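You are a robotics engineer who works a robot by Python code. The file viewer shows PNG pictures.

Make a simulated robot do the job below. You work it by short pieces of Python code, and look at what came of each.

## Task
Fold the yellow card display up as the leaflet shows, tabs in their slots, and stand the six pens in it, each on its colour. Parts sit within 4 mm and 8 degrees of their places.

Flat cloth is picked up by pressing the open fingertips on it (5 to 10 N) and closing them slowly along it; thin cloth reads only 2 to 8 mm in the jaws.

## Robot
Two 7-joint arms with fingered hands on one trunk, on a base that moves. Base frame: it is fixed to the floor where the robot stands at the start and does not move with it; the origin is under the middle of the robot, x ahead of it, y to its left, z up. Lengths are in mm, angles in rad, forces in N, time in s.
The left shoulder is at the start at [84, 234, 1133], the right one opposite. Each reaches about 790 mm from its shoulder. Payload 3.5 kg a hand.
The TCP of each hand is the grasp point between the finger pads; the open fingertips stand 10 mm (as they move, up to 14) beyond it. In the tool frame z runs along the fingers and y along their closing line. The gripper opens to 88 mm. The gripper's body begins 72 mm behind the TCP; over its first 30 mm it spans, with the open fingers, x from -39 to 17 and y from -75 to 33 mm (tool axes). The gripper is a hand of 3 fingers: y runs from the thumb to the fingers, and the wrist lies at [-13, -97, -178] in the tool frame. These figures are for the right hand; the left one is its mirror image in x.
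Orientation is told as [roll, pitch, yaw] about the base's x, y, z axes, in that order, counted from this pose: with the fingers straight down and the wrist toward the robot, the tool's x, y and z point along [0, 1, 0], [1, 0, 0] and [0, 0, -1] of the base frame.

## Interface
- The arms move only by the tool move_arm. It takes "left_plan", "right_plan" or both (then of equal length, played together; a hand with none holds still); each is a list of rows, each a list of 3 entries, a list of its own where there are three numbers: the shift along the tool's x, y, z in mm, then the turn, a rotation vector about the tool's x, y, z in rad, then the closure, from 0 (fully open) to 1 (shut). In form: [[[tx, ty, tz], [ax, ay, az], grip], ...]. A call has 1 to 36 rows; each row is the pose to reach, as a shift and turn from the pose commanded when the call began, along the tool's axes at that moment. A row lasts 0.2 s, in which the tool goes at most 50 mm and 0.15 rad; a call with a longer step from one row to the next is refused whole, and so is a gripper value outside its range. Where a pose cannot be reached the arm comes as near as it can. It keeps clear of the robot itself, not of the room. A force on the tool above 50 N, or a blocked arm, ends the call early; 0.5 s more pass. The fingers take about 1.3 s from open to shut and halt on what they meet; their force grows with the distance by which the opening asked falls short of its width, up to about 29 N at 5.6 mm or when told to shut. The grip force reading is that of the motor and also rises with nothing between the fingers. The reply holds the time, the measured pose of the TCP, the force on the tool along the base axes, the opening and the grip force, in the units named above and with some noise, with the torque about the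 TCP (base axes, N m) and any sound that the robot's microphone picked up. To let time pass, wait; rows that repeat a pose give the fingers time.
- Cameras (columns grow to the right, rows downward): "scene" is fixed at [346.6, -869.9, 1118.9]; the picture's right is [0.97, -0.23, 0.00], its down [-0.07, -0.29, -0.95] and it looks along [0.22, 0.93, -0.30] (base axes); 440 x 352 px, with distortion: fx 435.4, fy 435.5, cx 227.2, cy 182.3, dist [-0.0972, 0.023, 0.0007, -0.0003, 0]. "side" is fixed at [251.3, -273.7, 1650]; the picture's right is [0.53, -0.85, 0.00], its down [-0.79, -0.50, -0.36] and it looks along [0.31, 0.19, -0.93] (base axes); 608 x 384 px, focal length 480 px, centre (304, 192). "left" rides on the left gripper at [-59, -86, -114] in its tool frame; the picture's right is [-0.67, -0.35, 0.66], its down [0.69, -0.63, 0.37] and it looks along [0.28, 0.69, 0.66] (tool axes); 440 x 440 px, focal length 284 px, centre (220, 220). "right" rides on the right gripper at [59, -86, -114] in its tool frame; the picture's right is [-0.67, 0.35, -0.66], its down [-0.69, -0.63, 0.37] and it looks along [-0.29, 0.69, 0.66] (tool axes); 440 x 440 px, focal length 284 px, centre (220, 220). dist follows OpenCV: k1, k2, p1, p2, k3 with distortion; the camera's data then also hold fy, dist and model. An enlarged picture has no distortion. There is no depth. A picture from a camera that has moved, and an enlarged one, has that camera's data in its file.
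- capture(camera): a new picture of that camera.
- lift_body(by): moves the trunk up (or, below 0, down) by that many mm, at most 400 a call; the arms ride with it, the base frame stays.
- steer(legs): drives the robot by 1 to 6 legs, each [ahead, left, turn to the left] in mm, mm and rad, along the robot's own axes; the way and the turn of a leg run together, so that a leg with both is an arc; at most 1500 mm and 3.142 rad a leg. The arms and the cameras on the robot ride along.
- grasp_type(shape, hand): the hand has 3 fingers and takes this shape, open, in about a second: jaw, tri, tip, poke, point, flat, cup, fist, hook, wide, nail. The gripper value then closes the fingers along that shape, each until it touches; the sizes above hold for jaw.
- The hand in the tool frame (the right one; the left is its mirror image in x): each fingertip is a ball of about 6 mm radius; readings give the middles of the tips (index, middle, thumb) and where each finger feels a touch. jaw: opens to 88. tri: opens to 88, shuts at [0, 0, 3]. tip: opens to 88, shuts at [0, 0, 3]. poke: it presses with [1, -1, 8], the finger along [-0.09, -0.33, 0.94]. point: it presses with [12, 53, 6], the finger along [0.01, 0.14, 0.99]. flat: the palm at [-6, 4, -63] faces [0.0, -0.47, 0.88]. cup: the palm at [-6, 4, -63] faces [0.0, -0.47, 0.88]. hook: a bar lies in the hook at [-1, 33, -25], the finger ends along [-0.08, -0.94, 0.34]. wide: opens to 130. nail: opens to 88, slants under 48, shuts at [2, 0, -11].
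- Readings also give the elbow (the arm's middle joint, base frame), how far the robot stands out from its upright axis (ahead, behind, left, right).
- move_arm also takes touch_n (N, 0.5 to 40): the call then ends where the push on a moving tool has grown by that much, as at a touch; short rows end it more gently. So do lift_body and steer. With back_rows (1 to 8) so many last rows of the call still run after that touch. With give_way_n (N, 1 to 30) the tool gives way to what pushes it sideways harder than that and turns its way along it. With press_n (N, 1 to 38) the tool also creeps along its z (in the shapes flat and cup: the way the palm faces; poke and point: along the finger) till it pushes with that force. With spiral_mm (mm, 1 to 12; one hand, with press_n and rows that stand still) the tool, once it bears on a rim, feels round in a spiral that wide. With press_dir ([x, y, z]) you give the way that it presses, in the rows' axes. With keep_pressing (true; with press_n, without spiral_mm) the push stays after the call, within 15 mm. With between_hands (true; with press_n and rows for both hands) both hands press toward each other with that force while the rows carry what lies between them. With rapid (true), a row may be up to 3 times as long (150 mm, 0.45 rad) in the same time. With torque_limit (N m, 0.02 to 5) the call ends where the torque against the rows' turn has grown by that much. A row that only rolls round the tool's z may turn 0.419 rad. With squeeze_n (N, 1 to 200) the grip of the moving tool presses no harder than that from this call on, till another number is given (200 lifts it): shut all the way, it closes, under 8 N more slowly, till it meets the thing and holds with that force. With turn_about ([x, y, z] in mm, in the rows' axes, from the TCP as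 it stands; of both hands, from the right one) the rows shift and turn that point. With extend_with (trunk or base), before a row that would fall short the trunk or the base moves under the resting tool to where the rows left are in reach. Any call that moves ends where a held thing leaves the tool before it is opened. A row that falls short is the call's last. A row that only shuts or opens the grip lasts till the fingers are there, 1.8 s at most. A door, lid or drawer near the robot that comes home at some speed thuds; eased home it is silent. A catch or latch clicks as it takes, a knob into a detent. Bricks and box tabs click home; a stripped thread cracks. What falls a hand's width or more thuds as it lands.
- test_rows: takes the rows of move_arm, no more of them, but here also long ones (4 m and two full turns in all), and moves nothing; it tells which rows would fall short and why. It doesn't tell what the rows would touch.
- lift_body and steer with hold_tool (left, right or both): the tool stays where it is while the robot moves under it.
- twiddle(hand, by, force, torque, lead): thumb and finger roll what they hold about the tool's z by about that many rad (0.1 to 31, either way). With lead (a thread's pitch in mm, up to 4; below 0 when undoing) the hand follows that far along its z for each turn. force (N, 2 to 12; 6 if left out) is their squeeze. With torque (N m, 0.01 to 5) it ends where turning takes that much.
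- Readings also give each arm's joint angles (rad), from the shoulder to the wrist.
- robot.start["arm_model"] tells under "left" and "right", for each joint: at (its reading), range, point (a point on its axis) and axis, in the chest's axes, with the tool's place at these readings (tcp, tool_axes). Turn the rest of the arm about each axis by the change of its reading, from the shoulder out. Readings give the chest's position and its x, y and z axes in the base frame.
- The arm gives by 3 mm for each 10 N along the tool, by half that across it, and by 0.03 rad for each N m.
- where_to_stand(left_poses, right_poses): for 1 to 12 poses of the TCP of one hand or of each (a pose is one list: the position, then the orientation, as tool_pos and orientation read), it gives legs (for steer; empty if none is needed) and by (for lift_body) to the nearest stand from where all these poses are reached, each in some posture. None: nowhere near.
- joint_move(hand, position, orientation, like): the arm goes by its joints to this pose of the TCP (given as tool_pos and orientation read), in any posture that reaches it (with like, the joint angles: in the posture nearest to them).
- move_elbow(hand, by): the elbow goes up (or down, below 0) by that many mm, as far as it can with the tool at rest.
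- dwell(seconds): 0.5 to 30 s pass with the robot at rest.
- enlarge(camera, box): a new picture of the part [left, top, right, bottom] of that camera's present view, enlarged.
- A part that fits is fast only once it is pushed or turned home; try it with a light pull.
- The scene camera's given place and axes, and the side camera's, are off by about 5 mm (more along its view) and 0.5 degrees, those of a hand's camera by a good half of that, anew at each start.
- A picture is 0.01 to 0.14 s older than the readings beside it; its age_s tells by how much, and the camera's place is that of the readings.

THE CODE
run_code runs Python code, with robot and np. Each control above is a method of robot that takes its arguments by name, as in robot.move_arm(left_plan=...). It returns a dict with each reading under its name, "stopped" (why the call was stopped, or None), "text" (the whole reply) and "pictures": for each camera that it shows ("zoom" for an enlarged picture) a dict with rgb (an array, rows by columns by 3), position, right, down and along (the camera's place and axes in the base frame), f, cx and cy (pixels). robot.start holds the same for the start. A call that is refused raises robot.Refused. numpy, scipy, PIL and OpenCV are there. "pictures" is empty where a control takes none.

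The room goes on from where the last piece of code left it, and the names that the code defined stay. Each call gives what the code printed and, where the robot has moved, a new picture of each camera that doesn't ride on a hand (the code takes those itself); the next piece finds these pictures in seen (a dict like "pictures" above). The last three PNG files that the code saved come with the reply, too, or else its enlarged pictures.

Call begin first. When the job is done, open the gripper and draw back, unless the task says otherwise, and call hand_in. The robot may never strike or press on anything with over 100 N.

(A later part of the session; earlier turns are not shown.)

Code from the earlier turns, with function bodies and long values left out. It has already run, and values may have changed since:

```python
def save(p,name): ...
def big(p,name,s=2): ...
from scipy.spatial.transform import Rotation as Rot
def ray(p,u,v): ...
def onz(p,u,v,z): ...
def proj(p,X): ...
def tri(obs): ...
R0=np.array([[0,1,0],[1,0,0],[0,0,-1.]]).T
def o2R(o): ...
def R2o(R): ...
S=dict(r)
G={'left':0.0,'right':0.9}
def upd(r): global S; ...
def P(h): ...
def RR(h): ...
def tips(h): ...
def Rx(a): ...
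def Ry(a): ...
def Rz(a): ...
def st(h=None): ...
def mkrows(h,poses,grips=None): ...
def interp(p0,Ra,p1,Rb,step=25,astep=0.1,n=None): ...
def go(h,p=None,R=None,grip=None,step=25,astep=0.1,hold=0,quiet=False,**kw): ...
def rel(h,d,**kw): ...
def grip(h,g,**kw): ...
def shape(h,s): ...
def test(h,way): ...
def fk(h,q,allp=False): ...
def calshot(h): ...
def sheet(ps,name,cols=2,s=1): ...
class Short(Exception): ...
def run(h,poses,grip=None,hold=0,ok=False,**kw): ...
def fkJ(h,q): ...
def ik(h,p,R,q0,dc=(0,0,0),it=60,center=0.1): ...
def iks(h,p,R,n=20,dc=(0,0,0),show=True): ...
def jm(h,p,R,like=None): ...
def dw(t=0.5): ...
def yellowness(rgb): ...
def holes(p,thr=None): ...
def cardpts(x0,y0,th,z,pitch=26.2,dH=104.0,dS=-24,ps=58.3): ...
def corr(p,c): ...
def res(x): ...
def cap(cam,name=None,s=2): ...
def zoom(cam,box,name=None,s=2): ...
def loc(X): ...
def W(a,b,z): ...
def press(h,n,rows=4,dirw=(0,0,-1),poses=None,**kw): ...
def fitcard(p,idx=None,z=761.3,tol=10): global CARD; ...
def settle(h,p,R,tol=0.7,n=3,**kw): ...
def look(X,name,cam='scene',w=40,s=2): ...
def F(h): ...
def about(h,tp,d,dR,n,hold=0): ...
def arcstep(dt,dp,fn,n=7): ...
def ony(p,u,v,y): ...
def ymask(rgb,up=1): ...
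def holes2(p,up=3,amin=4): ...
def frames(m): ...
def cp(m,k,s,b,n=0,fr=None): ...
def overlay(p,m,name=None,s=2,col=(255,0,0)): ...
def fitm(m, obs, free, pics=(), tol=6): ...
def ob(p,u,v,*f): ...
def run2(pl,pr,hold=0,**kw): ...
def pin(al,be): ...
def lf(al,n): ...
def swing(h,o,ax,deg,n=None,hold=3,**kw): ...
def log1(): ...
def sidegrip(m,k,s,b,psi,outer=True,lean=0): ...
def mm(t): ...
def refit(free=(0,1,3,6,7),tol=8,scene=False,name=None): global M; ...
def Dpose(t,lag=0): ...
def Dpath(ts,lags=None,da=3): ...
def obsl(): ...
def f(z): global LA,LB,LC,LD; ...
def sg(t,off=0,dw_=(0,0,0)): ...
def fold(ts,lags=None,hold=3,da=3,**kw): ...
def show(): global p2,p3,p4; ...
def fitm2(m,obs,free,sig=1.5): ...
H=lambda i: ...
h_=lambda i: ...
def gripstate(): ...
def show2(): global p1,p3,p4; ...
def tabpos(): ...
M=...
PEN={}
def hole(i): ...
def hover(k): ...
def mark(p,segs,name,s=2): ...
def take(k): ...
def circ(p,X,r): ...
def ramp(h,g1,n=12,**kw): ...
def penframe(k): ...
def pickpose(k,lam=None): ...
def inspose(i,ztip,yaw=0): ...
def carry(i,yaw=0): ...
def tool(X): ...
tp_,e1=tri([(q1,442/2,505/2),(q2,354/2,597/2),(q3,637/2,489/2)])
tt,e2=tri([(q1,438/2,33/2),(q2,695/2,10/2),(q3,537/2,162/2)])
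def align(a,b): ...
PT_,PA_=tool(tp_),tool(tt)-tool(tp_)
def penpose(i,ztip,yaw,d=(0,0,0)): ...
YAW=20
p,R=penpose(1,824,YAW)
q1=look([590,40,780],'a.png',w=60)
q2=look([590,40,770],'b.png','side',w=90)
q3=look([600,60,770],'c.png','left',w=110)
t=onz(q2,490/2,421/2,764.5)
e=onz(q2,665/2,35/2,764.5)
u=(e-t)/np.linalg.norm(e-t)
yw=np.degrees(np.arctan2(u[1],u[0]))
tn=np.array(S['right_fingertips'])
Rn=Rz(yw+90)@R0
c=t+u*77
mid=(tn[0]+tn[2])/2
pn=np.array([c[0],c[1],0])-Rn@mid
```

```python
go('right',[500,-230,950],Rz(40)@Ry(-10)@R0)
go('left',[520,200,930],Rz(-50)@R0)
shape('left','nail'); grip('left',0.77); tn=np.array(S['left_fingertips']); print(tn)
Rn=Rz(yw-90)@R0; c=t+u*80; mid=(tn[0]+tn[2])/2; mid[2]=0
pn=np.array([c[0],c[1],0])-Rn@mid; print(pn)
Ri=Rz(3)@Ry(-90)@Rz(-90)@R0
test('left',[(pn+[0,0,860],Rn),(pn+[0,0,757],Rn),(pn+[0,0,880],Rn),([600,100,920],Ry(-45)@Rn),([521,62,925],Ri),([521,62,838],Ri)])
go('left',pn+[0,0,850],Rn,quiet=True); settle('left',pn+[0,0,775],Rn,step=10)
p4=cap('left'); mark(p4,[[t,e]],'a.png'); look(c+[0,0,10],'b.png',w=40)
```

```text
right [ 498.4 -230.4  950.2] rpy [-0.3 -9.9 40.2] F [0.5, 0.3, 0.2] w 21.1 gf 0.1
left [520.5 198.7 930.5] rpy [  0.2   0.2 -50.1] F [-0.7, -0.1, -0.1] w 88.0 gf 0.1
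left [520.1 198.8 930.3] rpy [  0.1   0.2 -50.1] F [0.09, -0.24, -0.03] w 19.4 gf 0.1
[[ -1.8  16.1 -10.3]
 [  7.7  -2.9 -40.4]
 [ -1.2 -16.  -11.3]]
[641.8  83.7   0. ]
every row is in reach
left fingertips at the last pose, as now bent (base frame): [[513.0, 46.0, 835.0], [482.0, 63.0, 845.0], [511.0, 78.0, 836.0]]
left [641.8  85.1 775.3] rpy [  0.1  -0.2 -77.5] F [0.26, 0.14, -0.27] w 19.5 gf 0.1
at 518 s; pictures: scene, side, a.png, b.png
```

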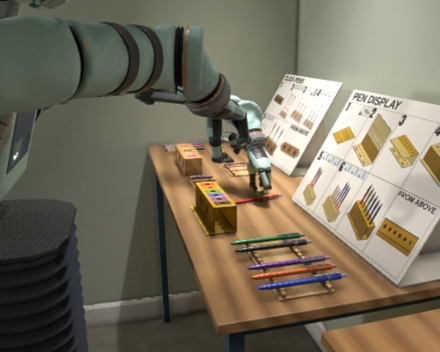

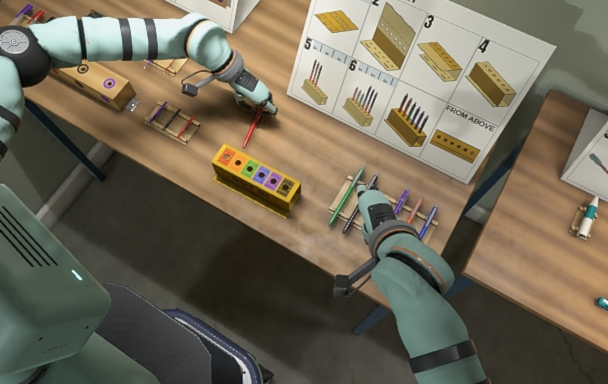

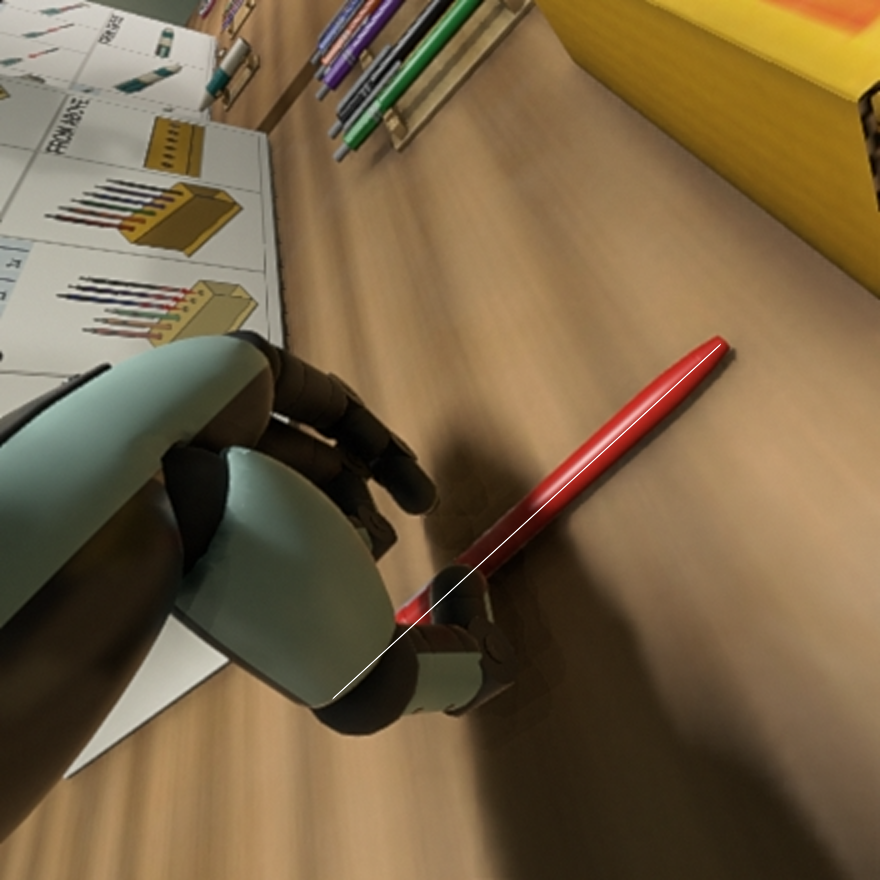

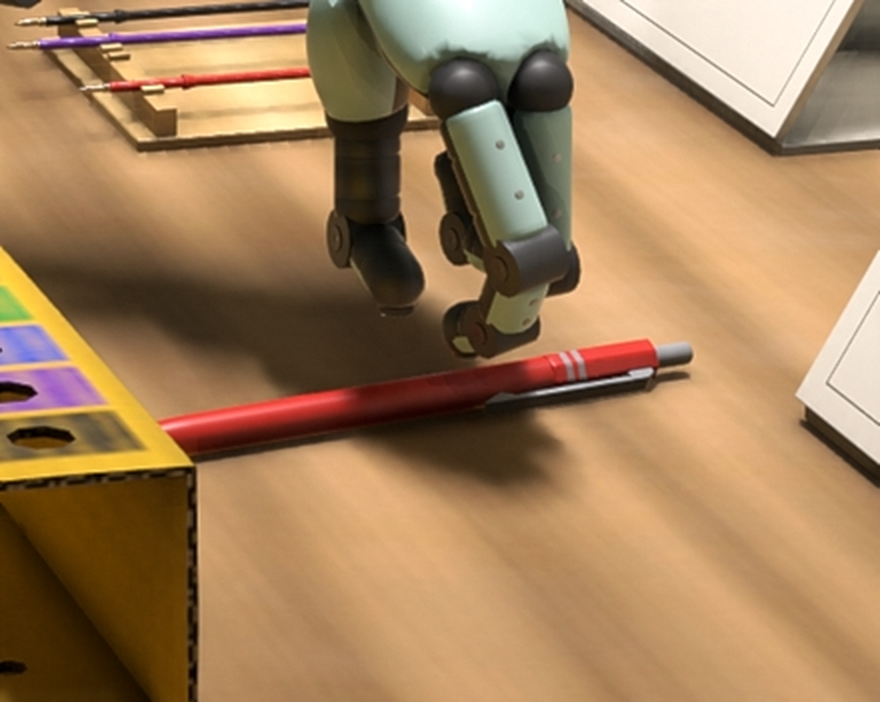

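```python
st()
```

```text
left [641.8  85.1 775.3] rpy [  0.1  -0.2 -77.5] F [0.26, 0.14, -0.27] w 19.5 gf 0.1
right [ 498.5 -230.4  950.1] rpy [-0.3 -9.9 40.3] F [0.25, -0.18, -0.06] w 21.1 gf 0.0
at 518 s; pictures: none, as the robot has not moved
```

```python
print(pn, tips('left'))
pl=cap('left','a.png')
look(np.array([641.8,83.7,765]),'b.png','side',w=60)
cap('scene','c.png')
```

```text
[641.8  83.7   0. ] [[643.5   69.02 785.65]
 [648.63  89.7  815.7 ]
 [636.95 101.88 785.85]]
at 518 s; pictures: a.png, b.png, c.png
```

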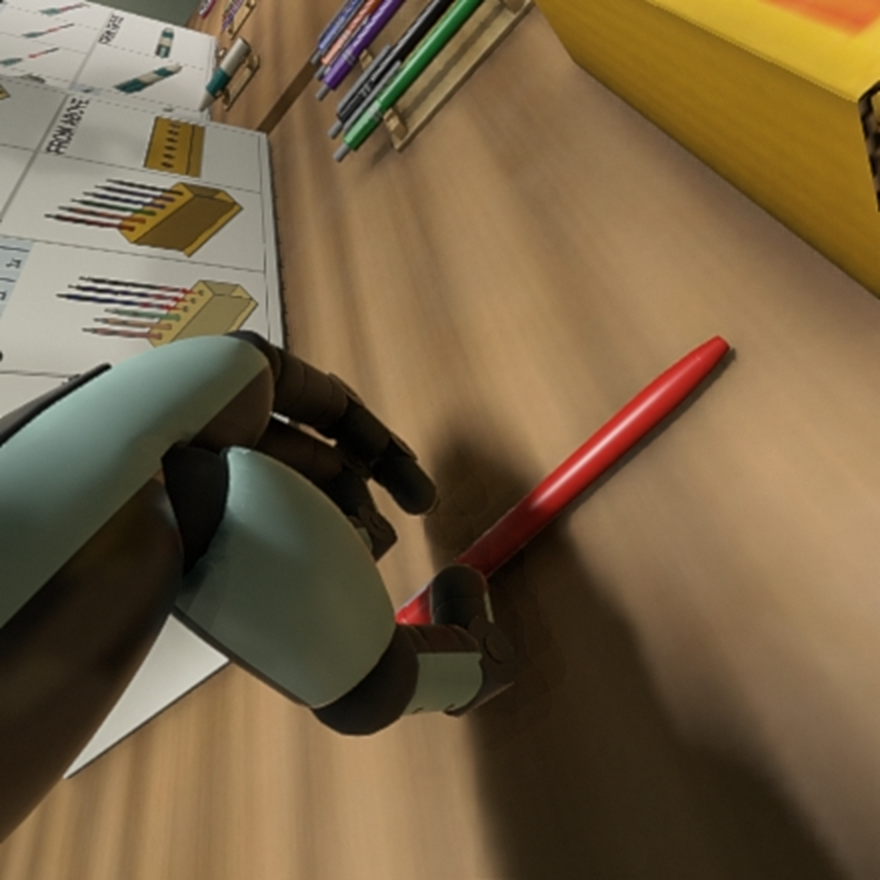

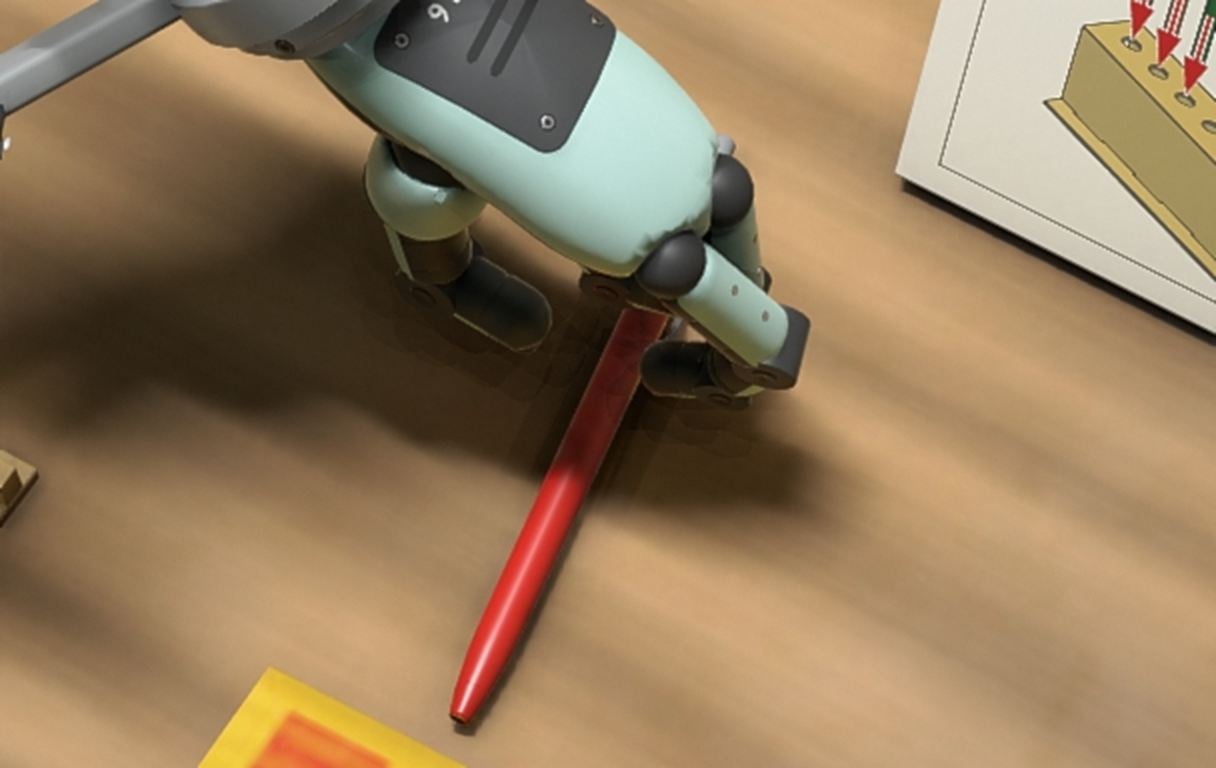

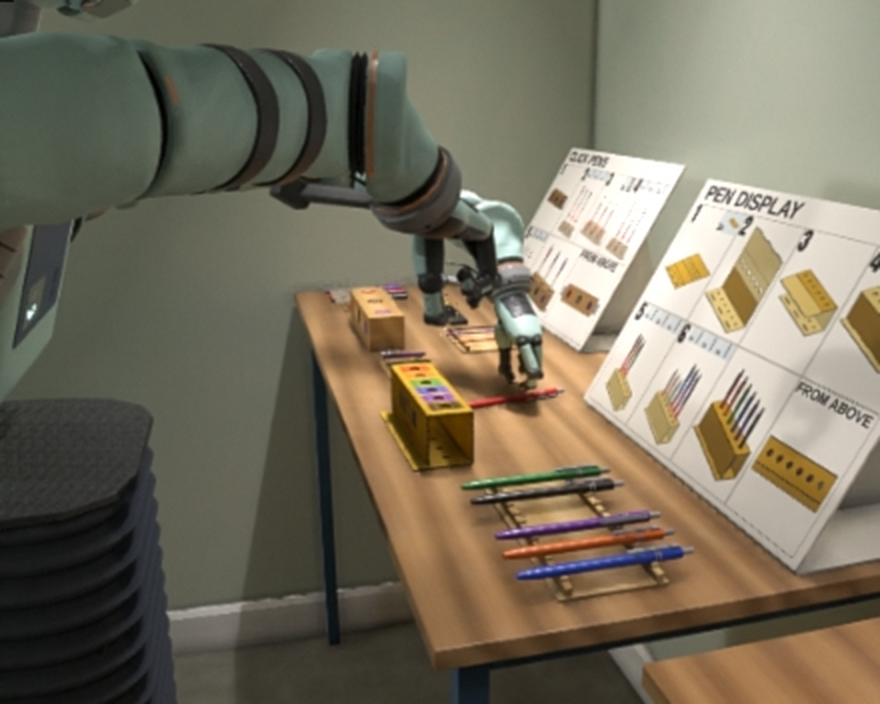

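```python
settle('left',np.array([641.8,83.2,763.0]),Rn,step=4)
print(tips('left'))
press('left',3,rows=10)
print(tips('left'))
look(np.array([641.8,83.7,765]),'b.png','side',w=30)
cap('left','a.png')
```

```text
left [641.5  83.4 762.8] rpy [ -0.1   0.2 -77.5] F [0.06, -0.02, 0.31] w 19.5 gf 0.0
[[643.26  67.26 773.04]
 [648.46  87.75 803.2 ]
 [636.67 100.11 773.47]]
left [641.7  82.9 756.3] rpy [ -0.1   0.1 -77.5] F [0.42, 0.07, 0.84] w 20.2 gf 0.1
   ! ['left_touch: [[-5.6, 13.5, -4.8], -, -]']
[[643.42  66.46 766.87]
 [648.64  87.33 796.7 ]
 [636.86  99.63 766.94]]
at 524 s; pictures: scene, side, b.png, a.png
```

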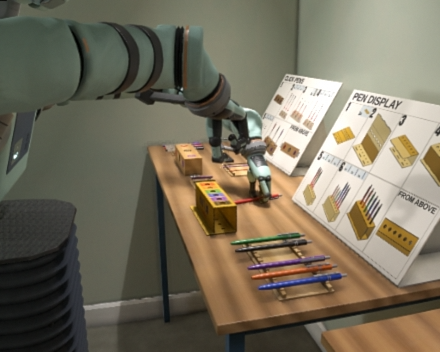

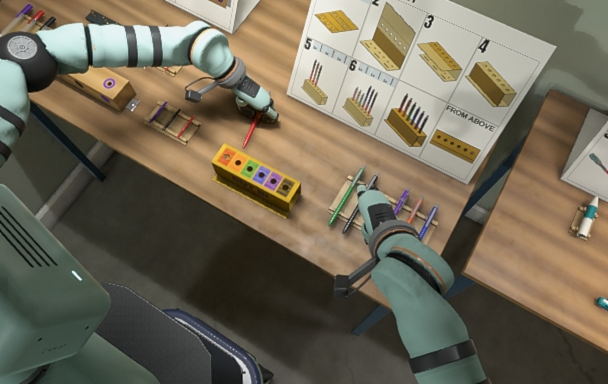

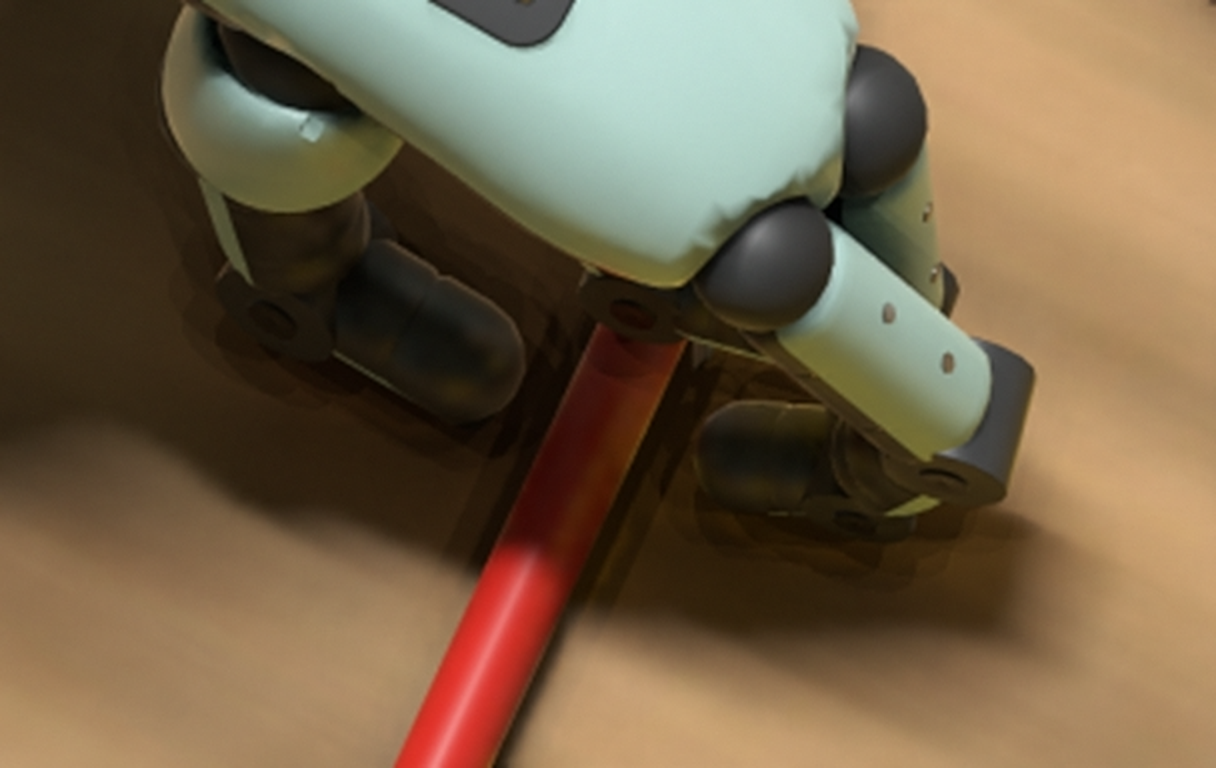

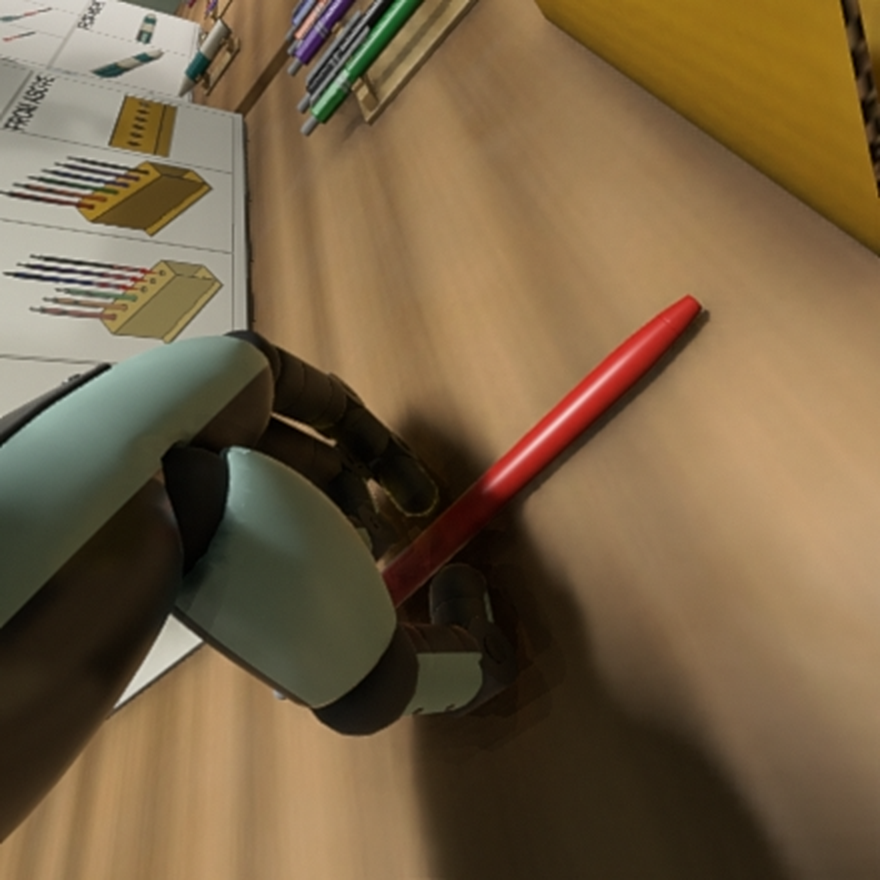

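```python
G['left']=1.0
press('left',3,rows=8,squeeze_n=5)
print(S['left_fingertips'],S.get('left_touch'))
rel('left',[0,0,8],step=4)
print(S['left_fingertips'],S.get('left_touch'))
dw(1); st('left')
look(np.array([641.8,83.7,770]),'b.png','side',w=45)
cap('left','a.png')
look(np.array([641.8,83.7,770]),'c.png','scene',w=40)
```

```text
left [641.4  82.5 755.9] rpy [ -0.1   0.2 -77.5] F [0.23, -0.85, 2.63] w 5.5 gf 5.0
   ! ['left_touch: [[-3.5, 4.7, -8.9], -, [-2.3, -6.1, -9.8]]']
[[-2.2, 6.8, -10.7], [7.6, -3.1, -45.8], [-1.8, -10.8, -12.0]] [[-3.5, 4.7, -8.9], None, [-2.3, -6.1, -9.8]]
left [641.4  82.3 762.3] rpy [ -0.1   0.2 -77.5] F [-0.1, -0.7, -0.3] w 5.2 gf 5.3
   ! ['left_touch: [[-3.0, 2.9, -9.7], -, [-2.1, -6.4, -10.2]]']
[[-2.4, 6.9, -9.7], [7.5, -3.1, -46.9], [-1.8, -10.8, -12.0]] [[-3.0, 2.9, -9.7], None, [-2.1, -6.4, -10.2]]
left [641.7  82.3 761.9] rpy [ -0.1   0.2 -77.5] F [-0.01, 0.14, 0.22] w 5.2 gf 4.8
   ! ['left_touch: [[-3.1, 3.7, -9.9], -, [-1.8, -5.8, -10.1]]']
at 527 s; pictures: scene, side, b.png, a.png, c.png
```

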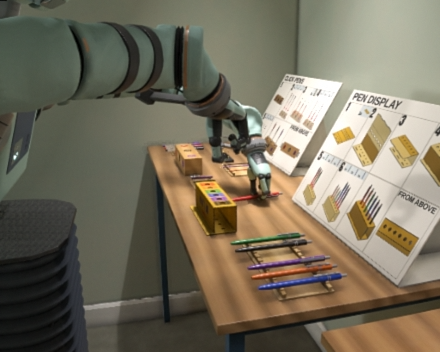

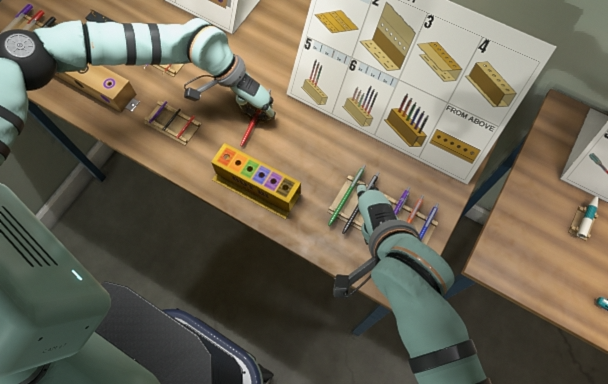

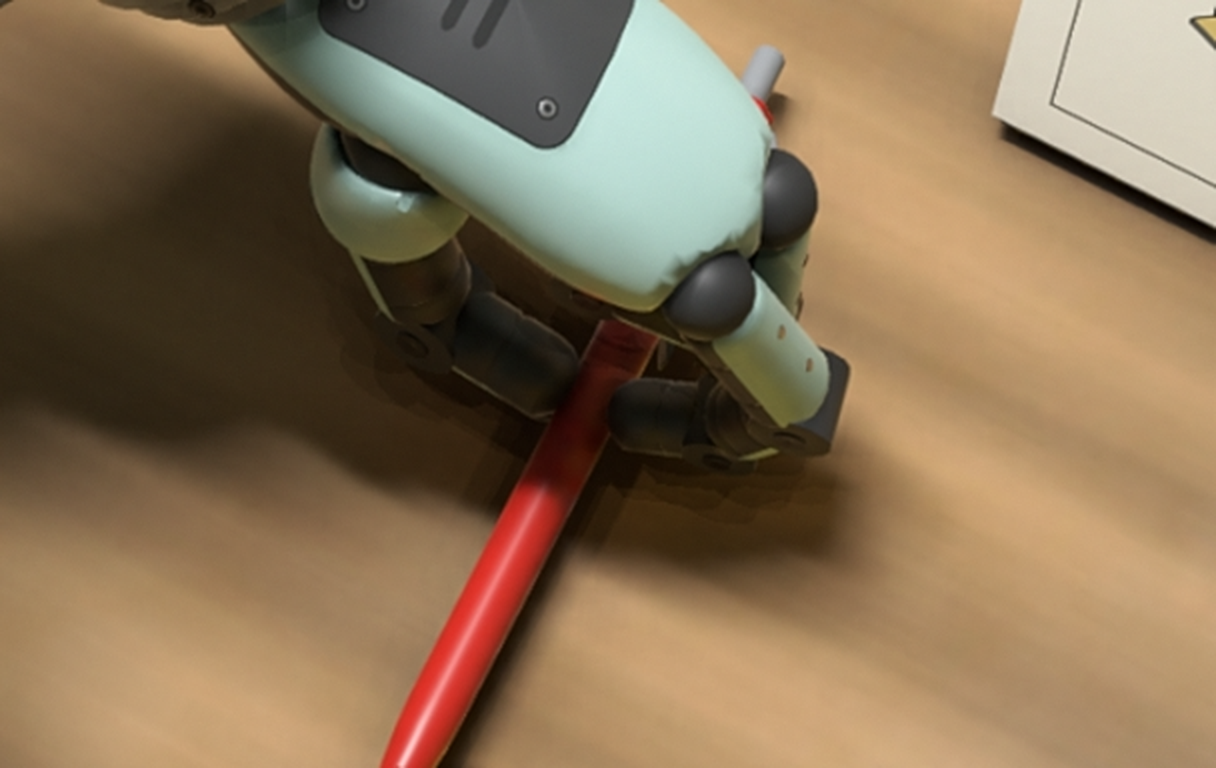

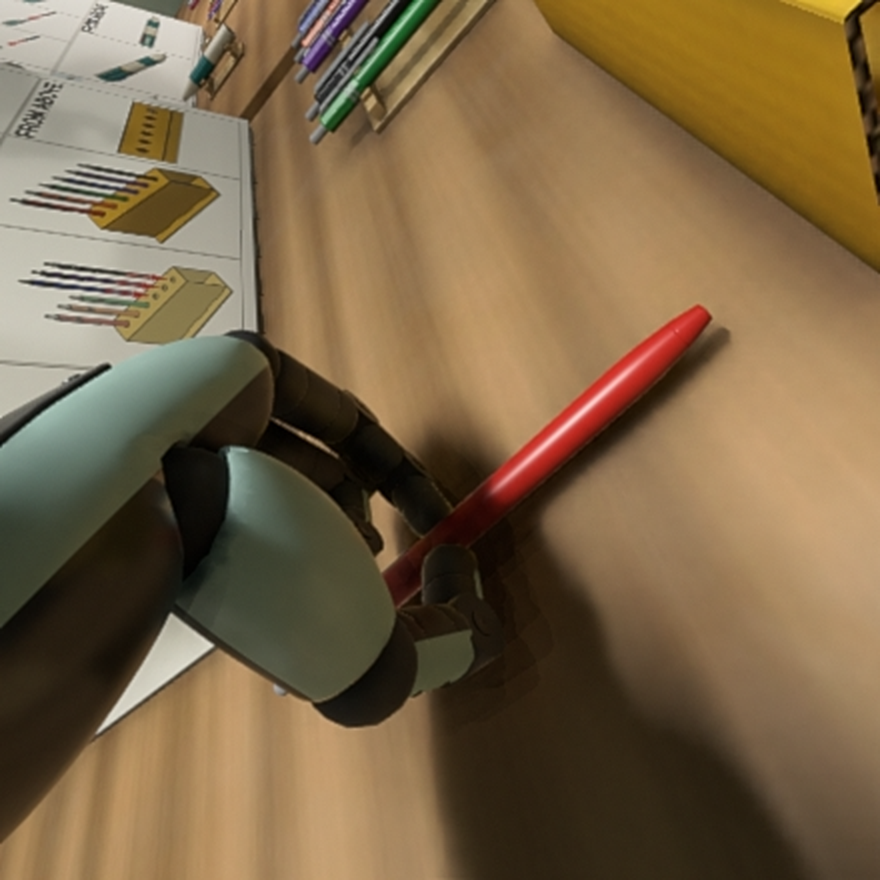

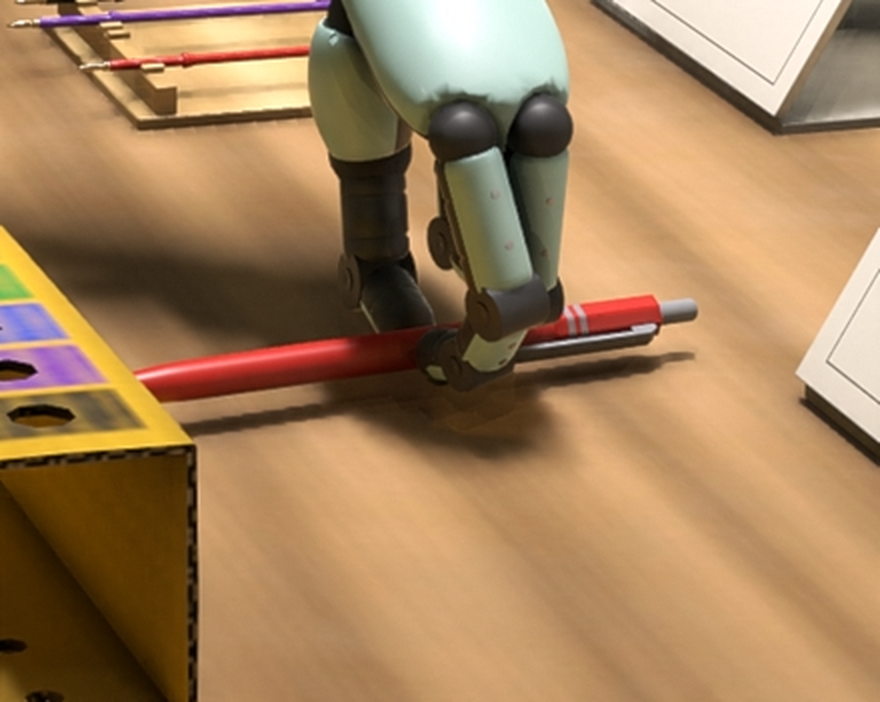

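```python
def fing(h): print(h,'w',S[h+'_grip_width'],'gf',S[h+'_grasp_force'],S[h+'_fingertips'],S.get(h+'_touch'))
p0=P('left').copy()
for i in range(3):
    dw(3); fing('left')
go('left',p0+[0,0,3],Rz(8)@Rn,quiet=True); go('left',p0+[0,0,3],Rz(-8)@Rn,quiet=True); go('left',p0+[0,0,3],Rn,quiet=True); dw(1); fing('left')
cap('left','a.png')
look(np.array([641.8,83.7,770]),'c.png','scene',w=40)
```

```text
left w 5.1 gf 5.0 [[-3.2, 6.8, -10.8], [7.5, -3.1, -46.9], [-3.0, -11.1, -11.9]] [[-2.8, 2.7, -9.1], None, [-2.7, -6.3, -10.9]]
left w 4.9 gf 5.4 [[-3.2, 6.8, -10.8], [7.5, -3.1, -46.9], [-2.7, -11.6, -11.5]] [[-2.9, 3.1, -9.7], None, [-2.2, -5.8, -9.6]]
left w 4.9 gf 5.0 [[-3.2, 6.8, -10.8], [7.5, -3.1, -46.9], [-2.7, -11.6, -11.5]] [[-3.1, 2.9, -10.1], None, [-2.4, -6.0, -10.7]]
left w 4.8 gf 5.1 [[-3.2, 6.8, -10.8], [7.5, -3.1, -46.9], [-3.8, -9.9, -12.0]] [[-2.9, 2.8, -9.4], None, [-3.3, -7.5, -10.1]]
at 540 s; pictures: scene, side, a.png, c.png
```

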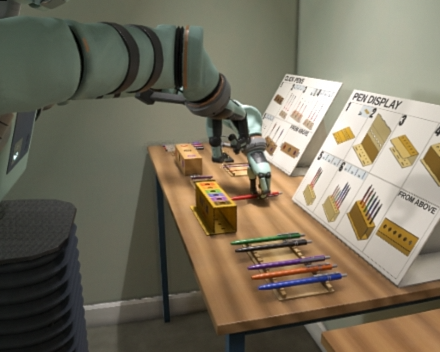

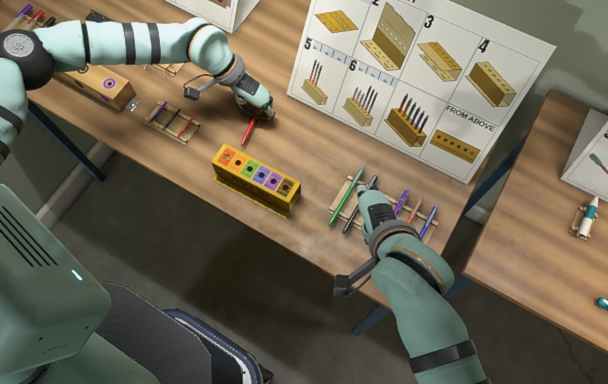

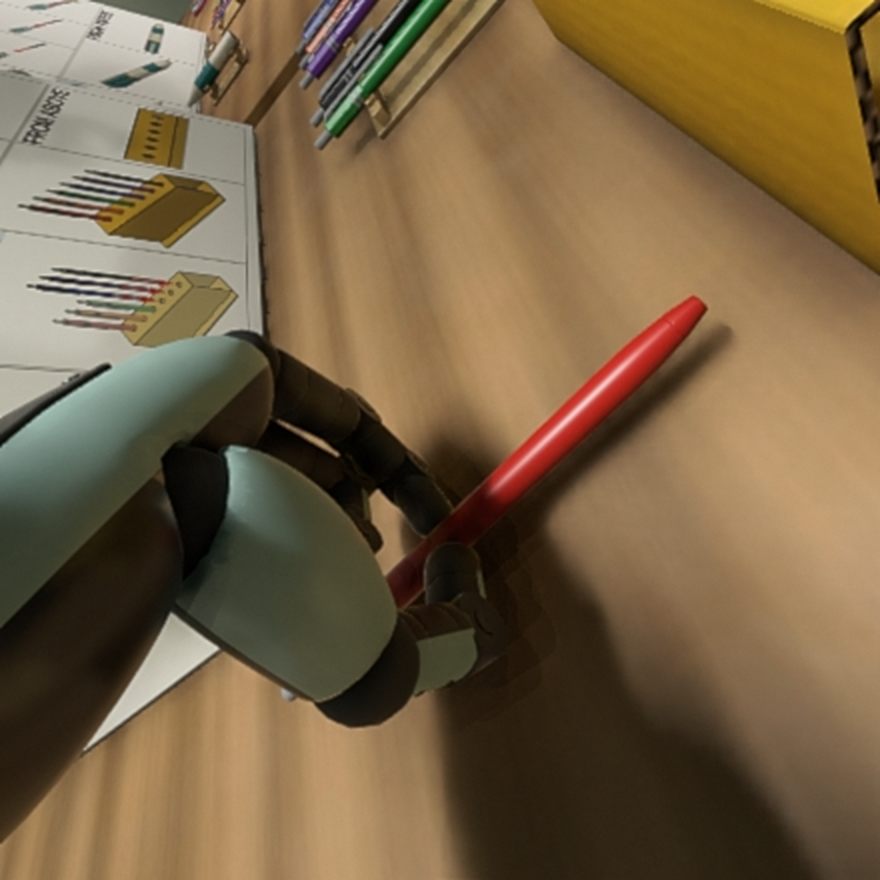

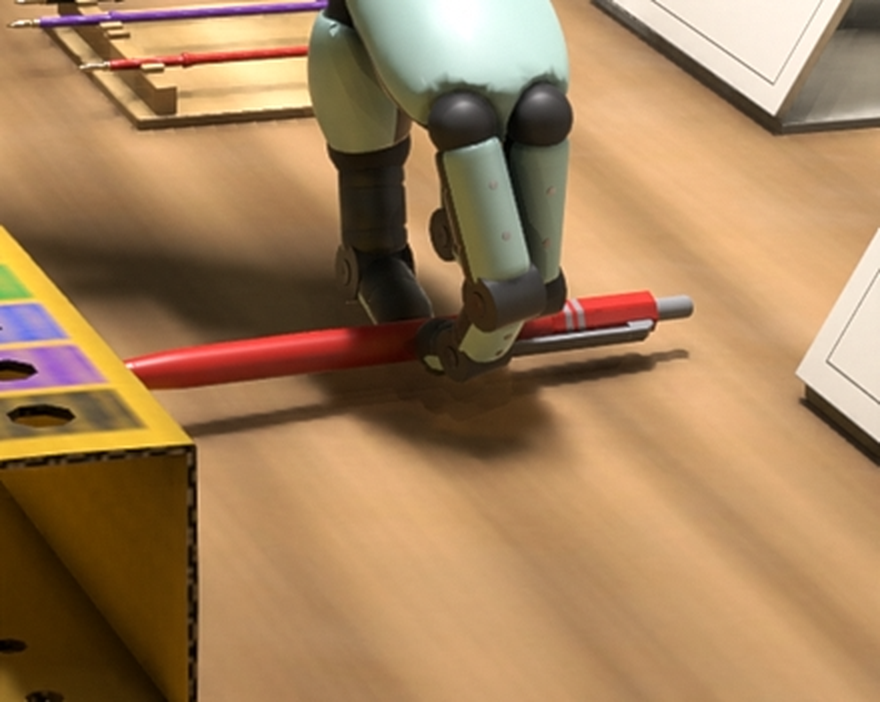

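```python
def redtip(p):
    im=np.asarray(p['rgb']).astype(float); m=(im[...,0]>1.9*im[...,1])&(im[...,0]>70)
    m[:100]=0; m[:,:225]=0; m[:,400:]=0
    v,u=np.nonzero(m); c=np.array([u.mean(),v.mean()]); w_,V=np.linalg.eigh(np.cov(u,v)); d=V[:,1]*np.sign(V[0,1])
    s=(np.c_[u,v]-c)@d
    return (c+d*s.max()).round(1),round(np.degrees(np.arctan2(d[1],d[0])),2),c.round(2)
for i in range(5):
    print(redtip(cap('left'))); dw(4); fing('left')
print(redtip(cap('left','a.png')))
look(np.array([641.8,83.7,770]),'c.png','scene',w=40)
```

```text
(array([350.6, 150.5]), np.float64(-43.2), array([296.66, 201.16]))
left w 4.8 gf 5.1 [[-3.2, 6.8, -10.8], [7.5, -3.1, -46.9], [-3.8, -9.9, -12.0]] [[-2.8, 2.6, -10.1], None, [-3.0, -6.9, -9.9]]
(array([350.6, 150.5]), np.float64(-43.19), array([297.07, 200.74]))
left w 4.8 gf 5.0 [[-3.2, 6.8, -10.8], [7.5, -3.1, -46.9], [-3.8, -9.9, -12.0]] [[-2.6, 3.4, -9.4], None, [-2.9, -7.4, -10.3]]
(array([350.6, 150.5]), np.float64(-43.26), array([296.55, 201.31]))
left w 4.8 gf 5.2 [[-3.2, 6.8, -10.8], [7.5, -3.1, -46.9], [-3.8, -9.9, -12.0]] [[-3.0, 3.7, -9.9], None, [-2.7, -7.1, -9.7]]
(array([350.6, 150.5]), np.float64(-43.18), array([297.46, 200.28]))
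left w 4.8 gf 4.9 [[-3.2, 6.8, -10.8], [7.5, -3.1, -46.9], [-3.8, -9.9, -12.0]] [[-2.4, 3.1, -9.9], None, [-2.4, -7.3, -9.7]]
(array([350.6, 150.5]), np.float64(-43.28), array([296.04, 201.8 ]))
left w 4.8 gf 4.5 [[-3.2, 6.8, -10.8], [7.5, -3.1, -46.9], [-3.8, -9.9, -12.0]] [[-2.9, 3.3, -9.3], None, [-2.9, -7.2, -9.8]]
(array([350.6, 150.5]), np.float64(-43.28), array([296.18, 201.66]))
at 560 s; pictures: scene, side, a.png, c.png
```

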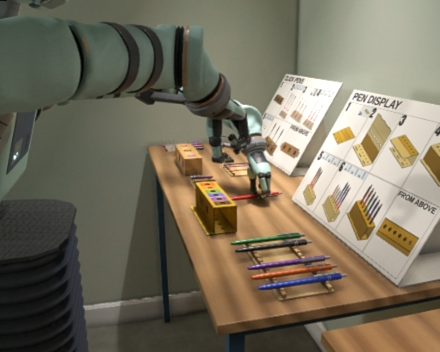

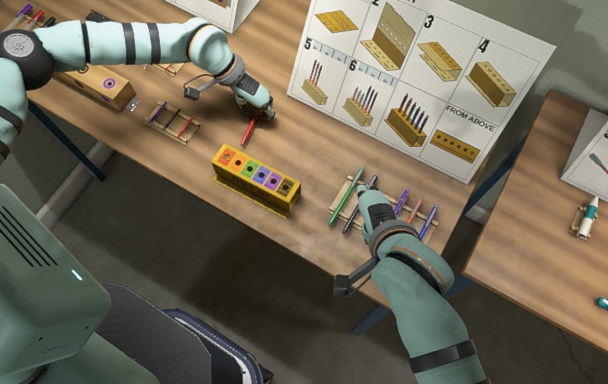

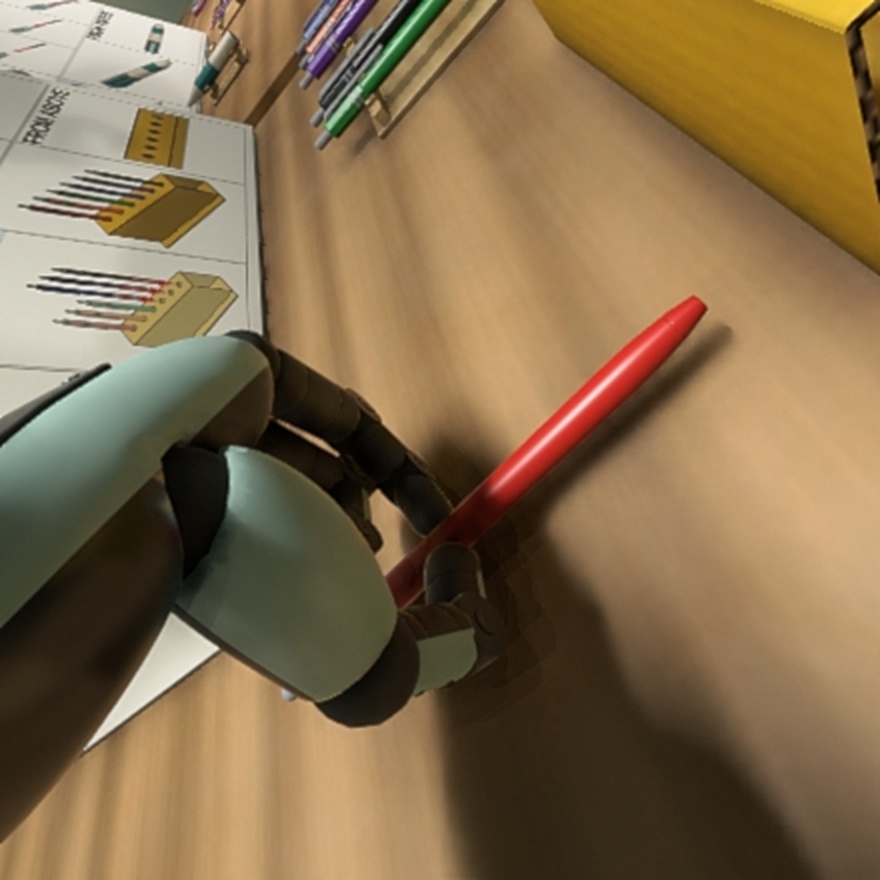

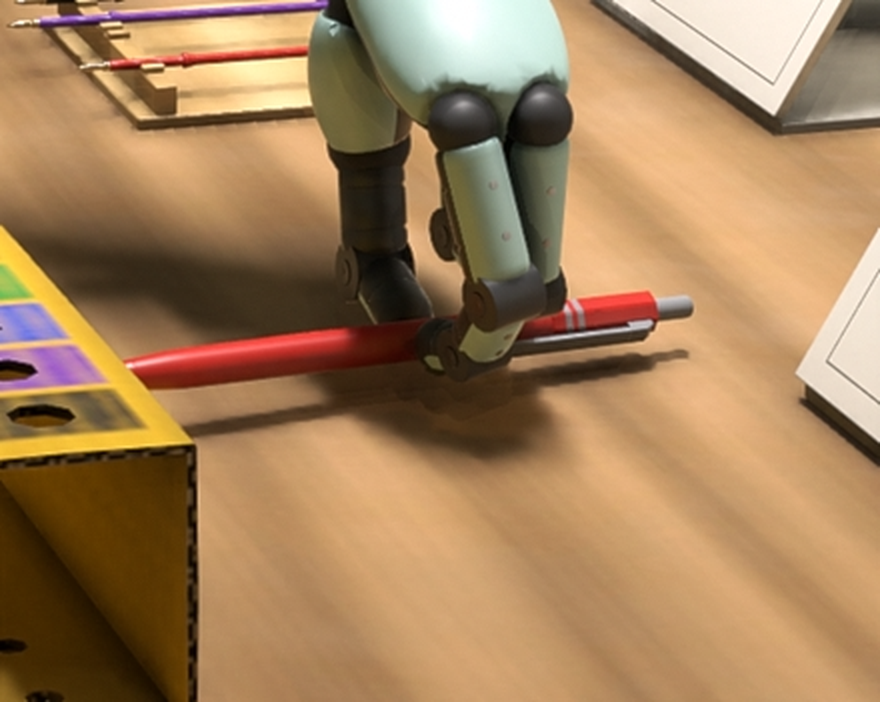

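```python
Ri=Rz(3)@Ry(-90)@Rz(-90)@R0
go('left',[641.8,83.7,860],Rn,step=10,quiet=True); fing('left')
go('left',[600,90,905],Ry(-45)@Rn,step=12,astep=0.06,quiet=True); fing('left'); print(redtip(cap('left')))
go('left',[545,62,920],Ri,step=12,astep=0.06,quiet=True); fing('left'); print(redtip(cap('left')))
settle('left',np.array([521,61,915.]),Ri,step=8); fing('left')
pl=cap('left','a.png'); print(redtip(pl))
ps=look(np.array([511,62,890]),'b.png','scene',w=55)
pd=look(np.array([511,62,880]),'c.png','side',w=60)
```

```text
left w 4.8 gf 5.0 [[-3.2, 6.8, -10.8], [7.5, -3.1, -46.9], [-3.8, -9.9, -12.0]] [[-3.2, 2.6, -10.3], None, [-3.1, -6.3, -9.8]]
left w 4.7 gf 5.4 [[-3.5, 6.2, -10.2], [7.5, -3.1, -46.9], [-3.8, -9.9, -12.0]] [[-2.8, 3.2, -9.7], None, [-3.0, -7.3, -10.0]]
(array([349. , 153.9]), np.float64(-42.96), array([281.06, 217.19]))
left [583.7  81.6 908.3] rpy [ 57.6  -6.5 -83.8] F [-0.3, 0.3, -0.9] w 4.2 gf 4.3
   ! ['left_touch: [[-1.3, 2.8, -7.8], -, [-1.6, -6.4, -5.3]]', 'left hand out of reach, approached as far as the arm can: row 5 (row 5: joint 5 at its end (1 is at the shoulder); short by 4.0 mm and 0.052 rad)']
Traceback (most recent call last):
  File "code105", line 5, in <module>
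    go('left',[545,62,920],Ri,step=12,astep=0.06,quiet=True); fing('left'); print(redtip(cap('left')))
    ~~^^^^^^^^^^^^^^^^^^^^^^^^^^^^^^^^^^^^^^^^^^^^^^^^^^^^^^
  File "code9", line 40, in go
    r=run(h,interp(P(h),RR(h),p,R,step,astep),grip,hold,**kw)
  File "code13", line 9, in run
    if 'out of reach' in r['text']: st(h); raise Short('short')
                                           ^^^^^^^^^^^^^^^^^^^^
Short: short
at 567 s; pictures: scene, side
```

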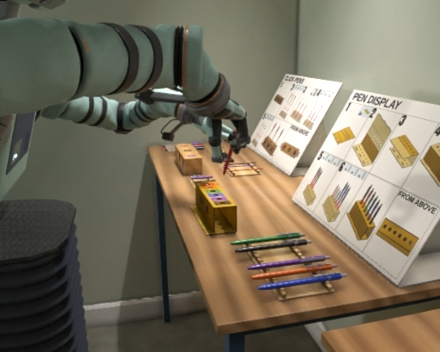

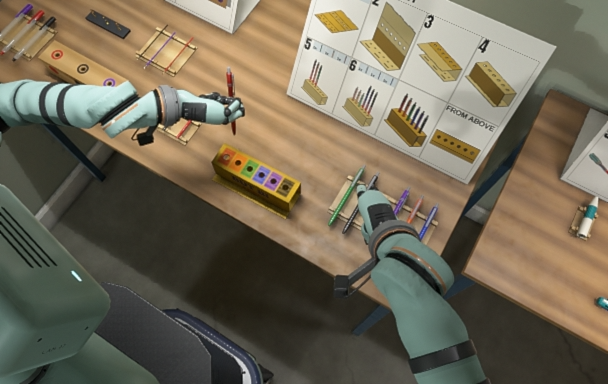

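```python
fing('left'); print(S['left_joint angles'],S['left_elbow'])
print([ (j['range']) for j in robot.start['arm_model']['left']['joints']] if 'joints' in robot.start['arm_model']['left'] else robot.start['arm_model']['left'])
pl=cap('left','a.png'); print(redtip(pl))
ps=look(P('left'),'b.png','scene',w=40)
pd=look(P('left'),'c.png','side',w=40)
```

```text
left w 4.2 gf 4.3 [[-3.5, 6.2, -10.2], [7.5, -3.1, -46.9], [-3.1, -11.7, -11.0]] [[-1.3, 2.8, -7.8], None, [-1.6, -6.4, -5.3]]
[1.091, 0.972, -0.679, 2.201, -2.862, 1.077, 2.525] [325.2, 430.1, 923.8]
{'at': [1.67255, 0.80093, -1.102, 2.07432, 1.78792, -2.10661, 2.27923], 'range': [[-1.15192, 2.96706], [-0.40143, 2.56563], [-2.56563, 2.56563], [0.03491, 2.51327], [-2.86234, 2.86234], [-2.86234, 2.86234], [-3.00197, 3.00197]], 'point': [[36.8, 174.1, 0.6], [56.5, 235.0, 21.6], [135.3, 274.1, 42.3], [330.1, 339.5, 97.5], [349.4, 247.3, 115.9], [332.2, 54.7, 135.6], [372.5, 54.6, 98.2]], 'axis': [[0.0007, -0.9556, -0.2946], [-0.1042, -0.2931, 0.9504], [-0.872, -0.4326, -0.229], [0.309, -0.1237, -0.943], [0.0882, 0.991, -0.1011], [-0.8143, 0.5627, -0.1428], [-0.733, 0.0008, 0.6803]], 'slides': [False, False, False, False, False, False, False], 'tcp': [458.9, 41.8, -22.4], 'tool_axes': [[-0.0006, 1.0, -0.0019], [0.9844, 0.001, 0.176], [0.176, -0.0018, -0.9844]]}
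(array([414.1, 123.5]), np.float64(-39.05), array([294.84, 220.21]))
at 567 s; pictures: a.png, b.png, c.png
```

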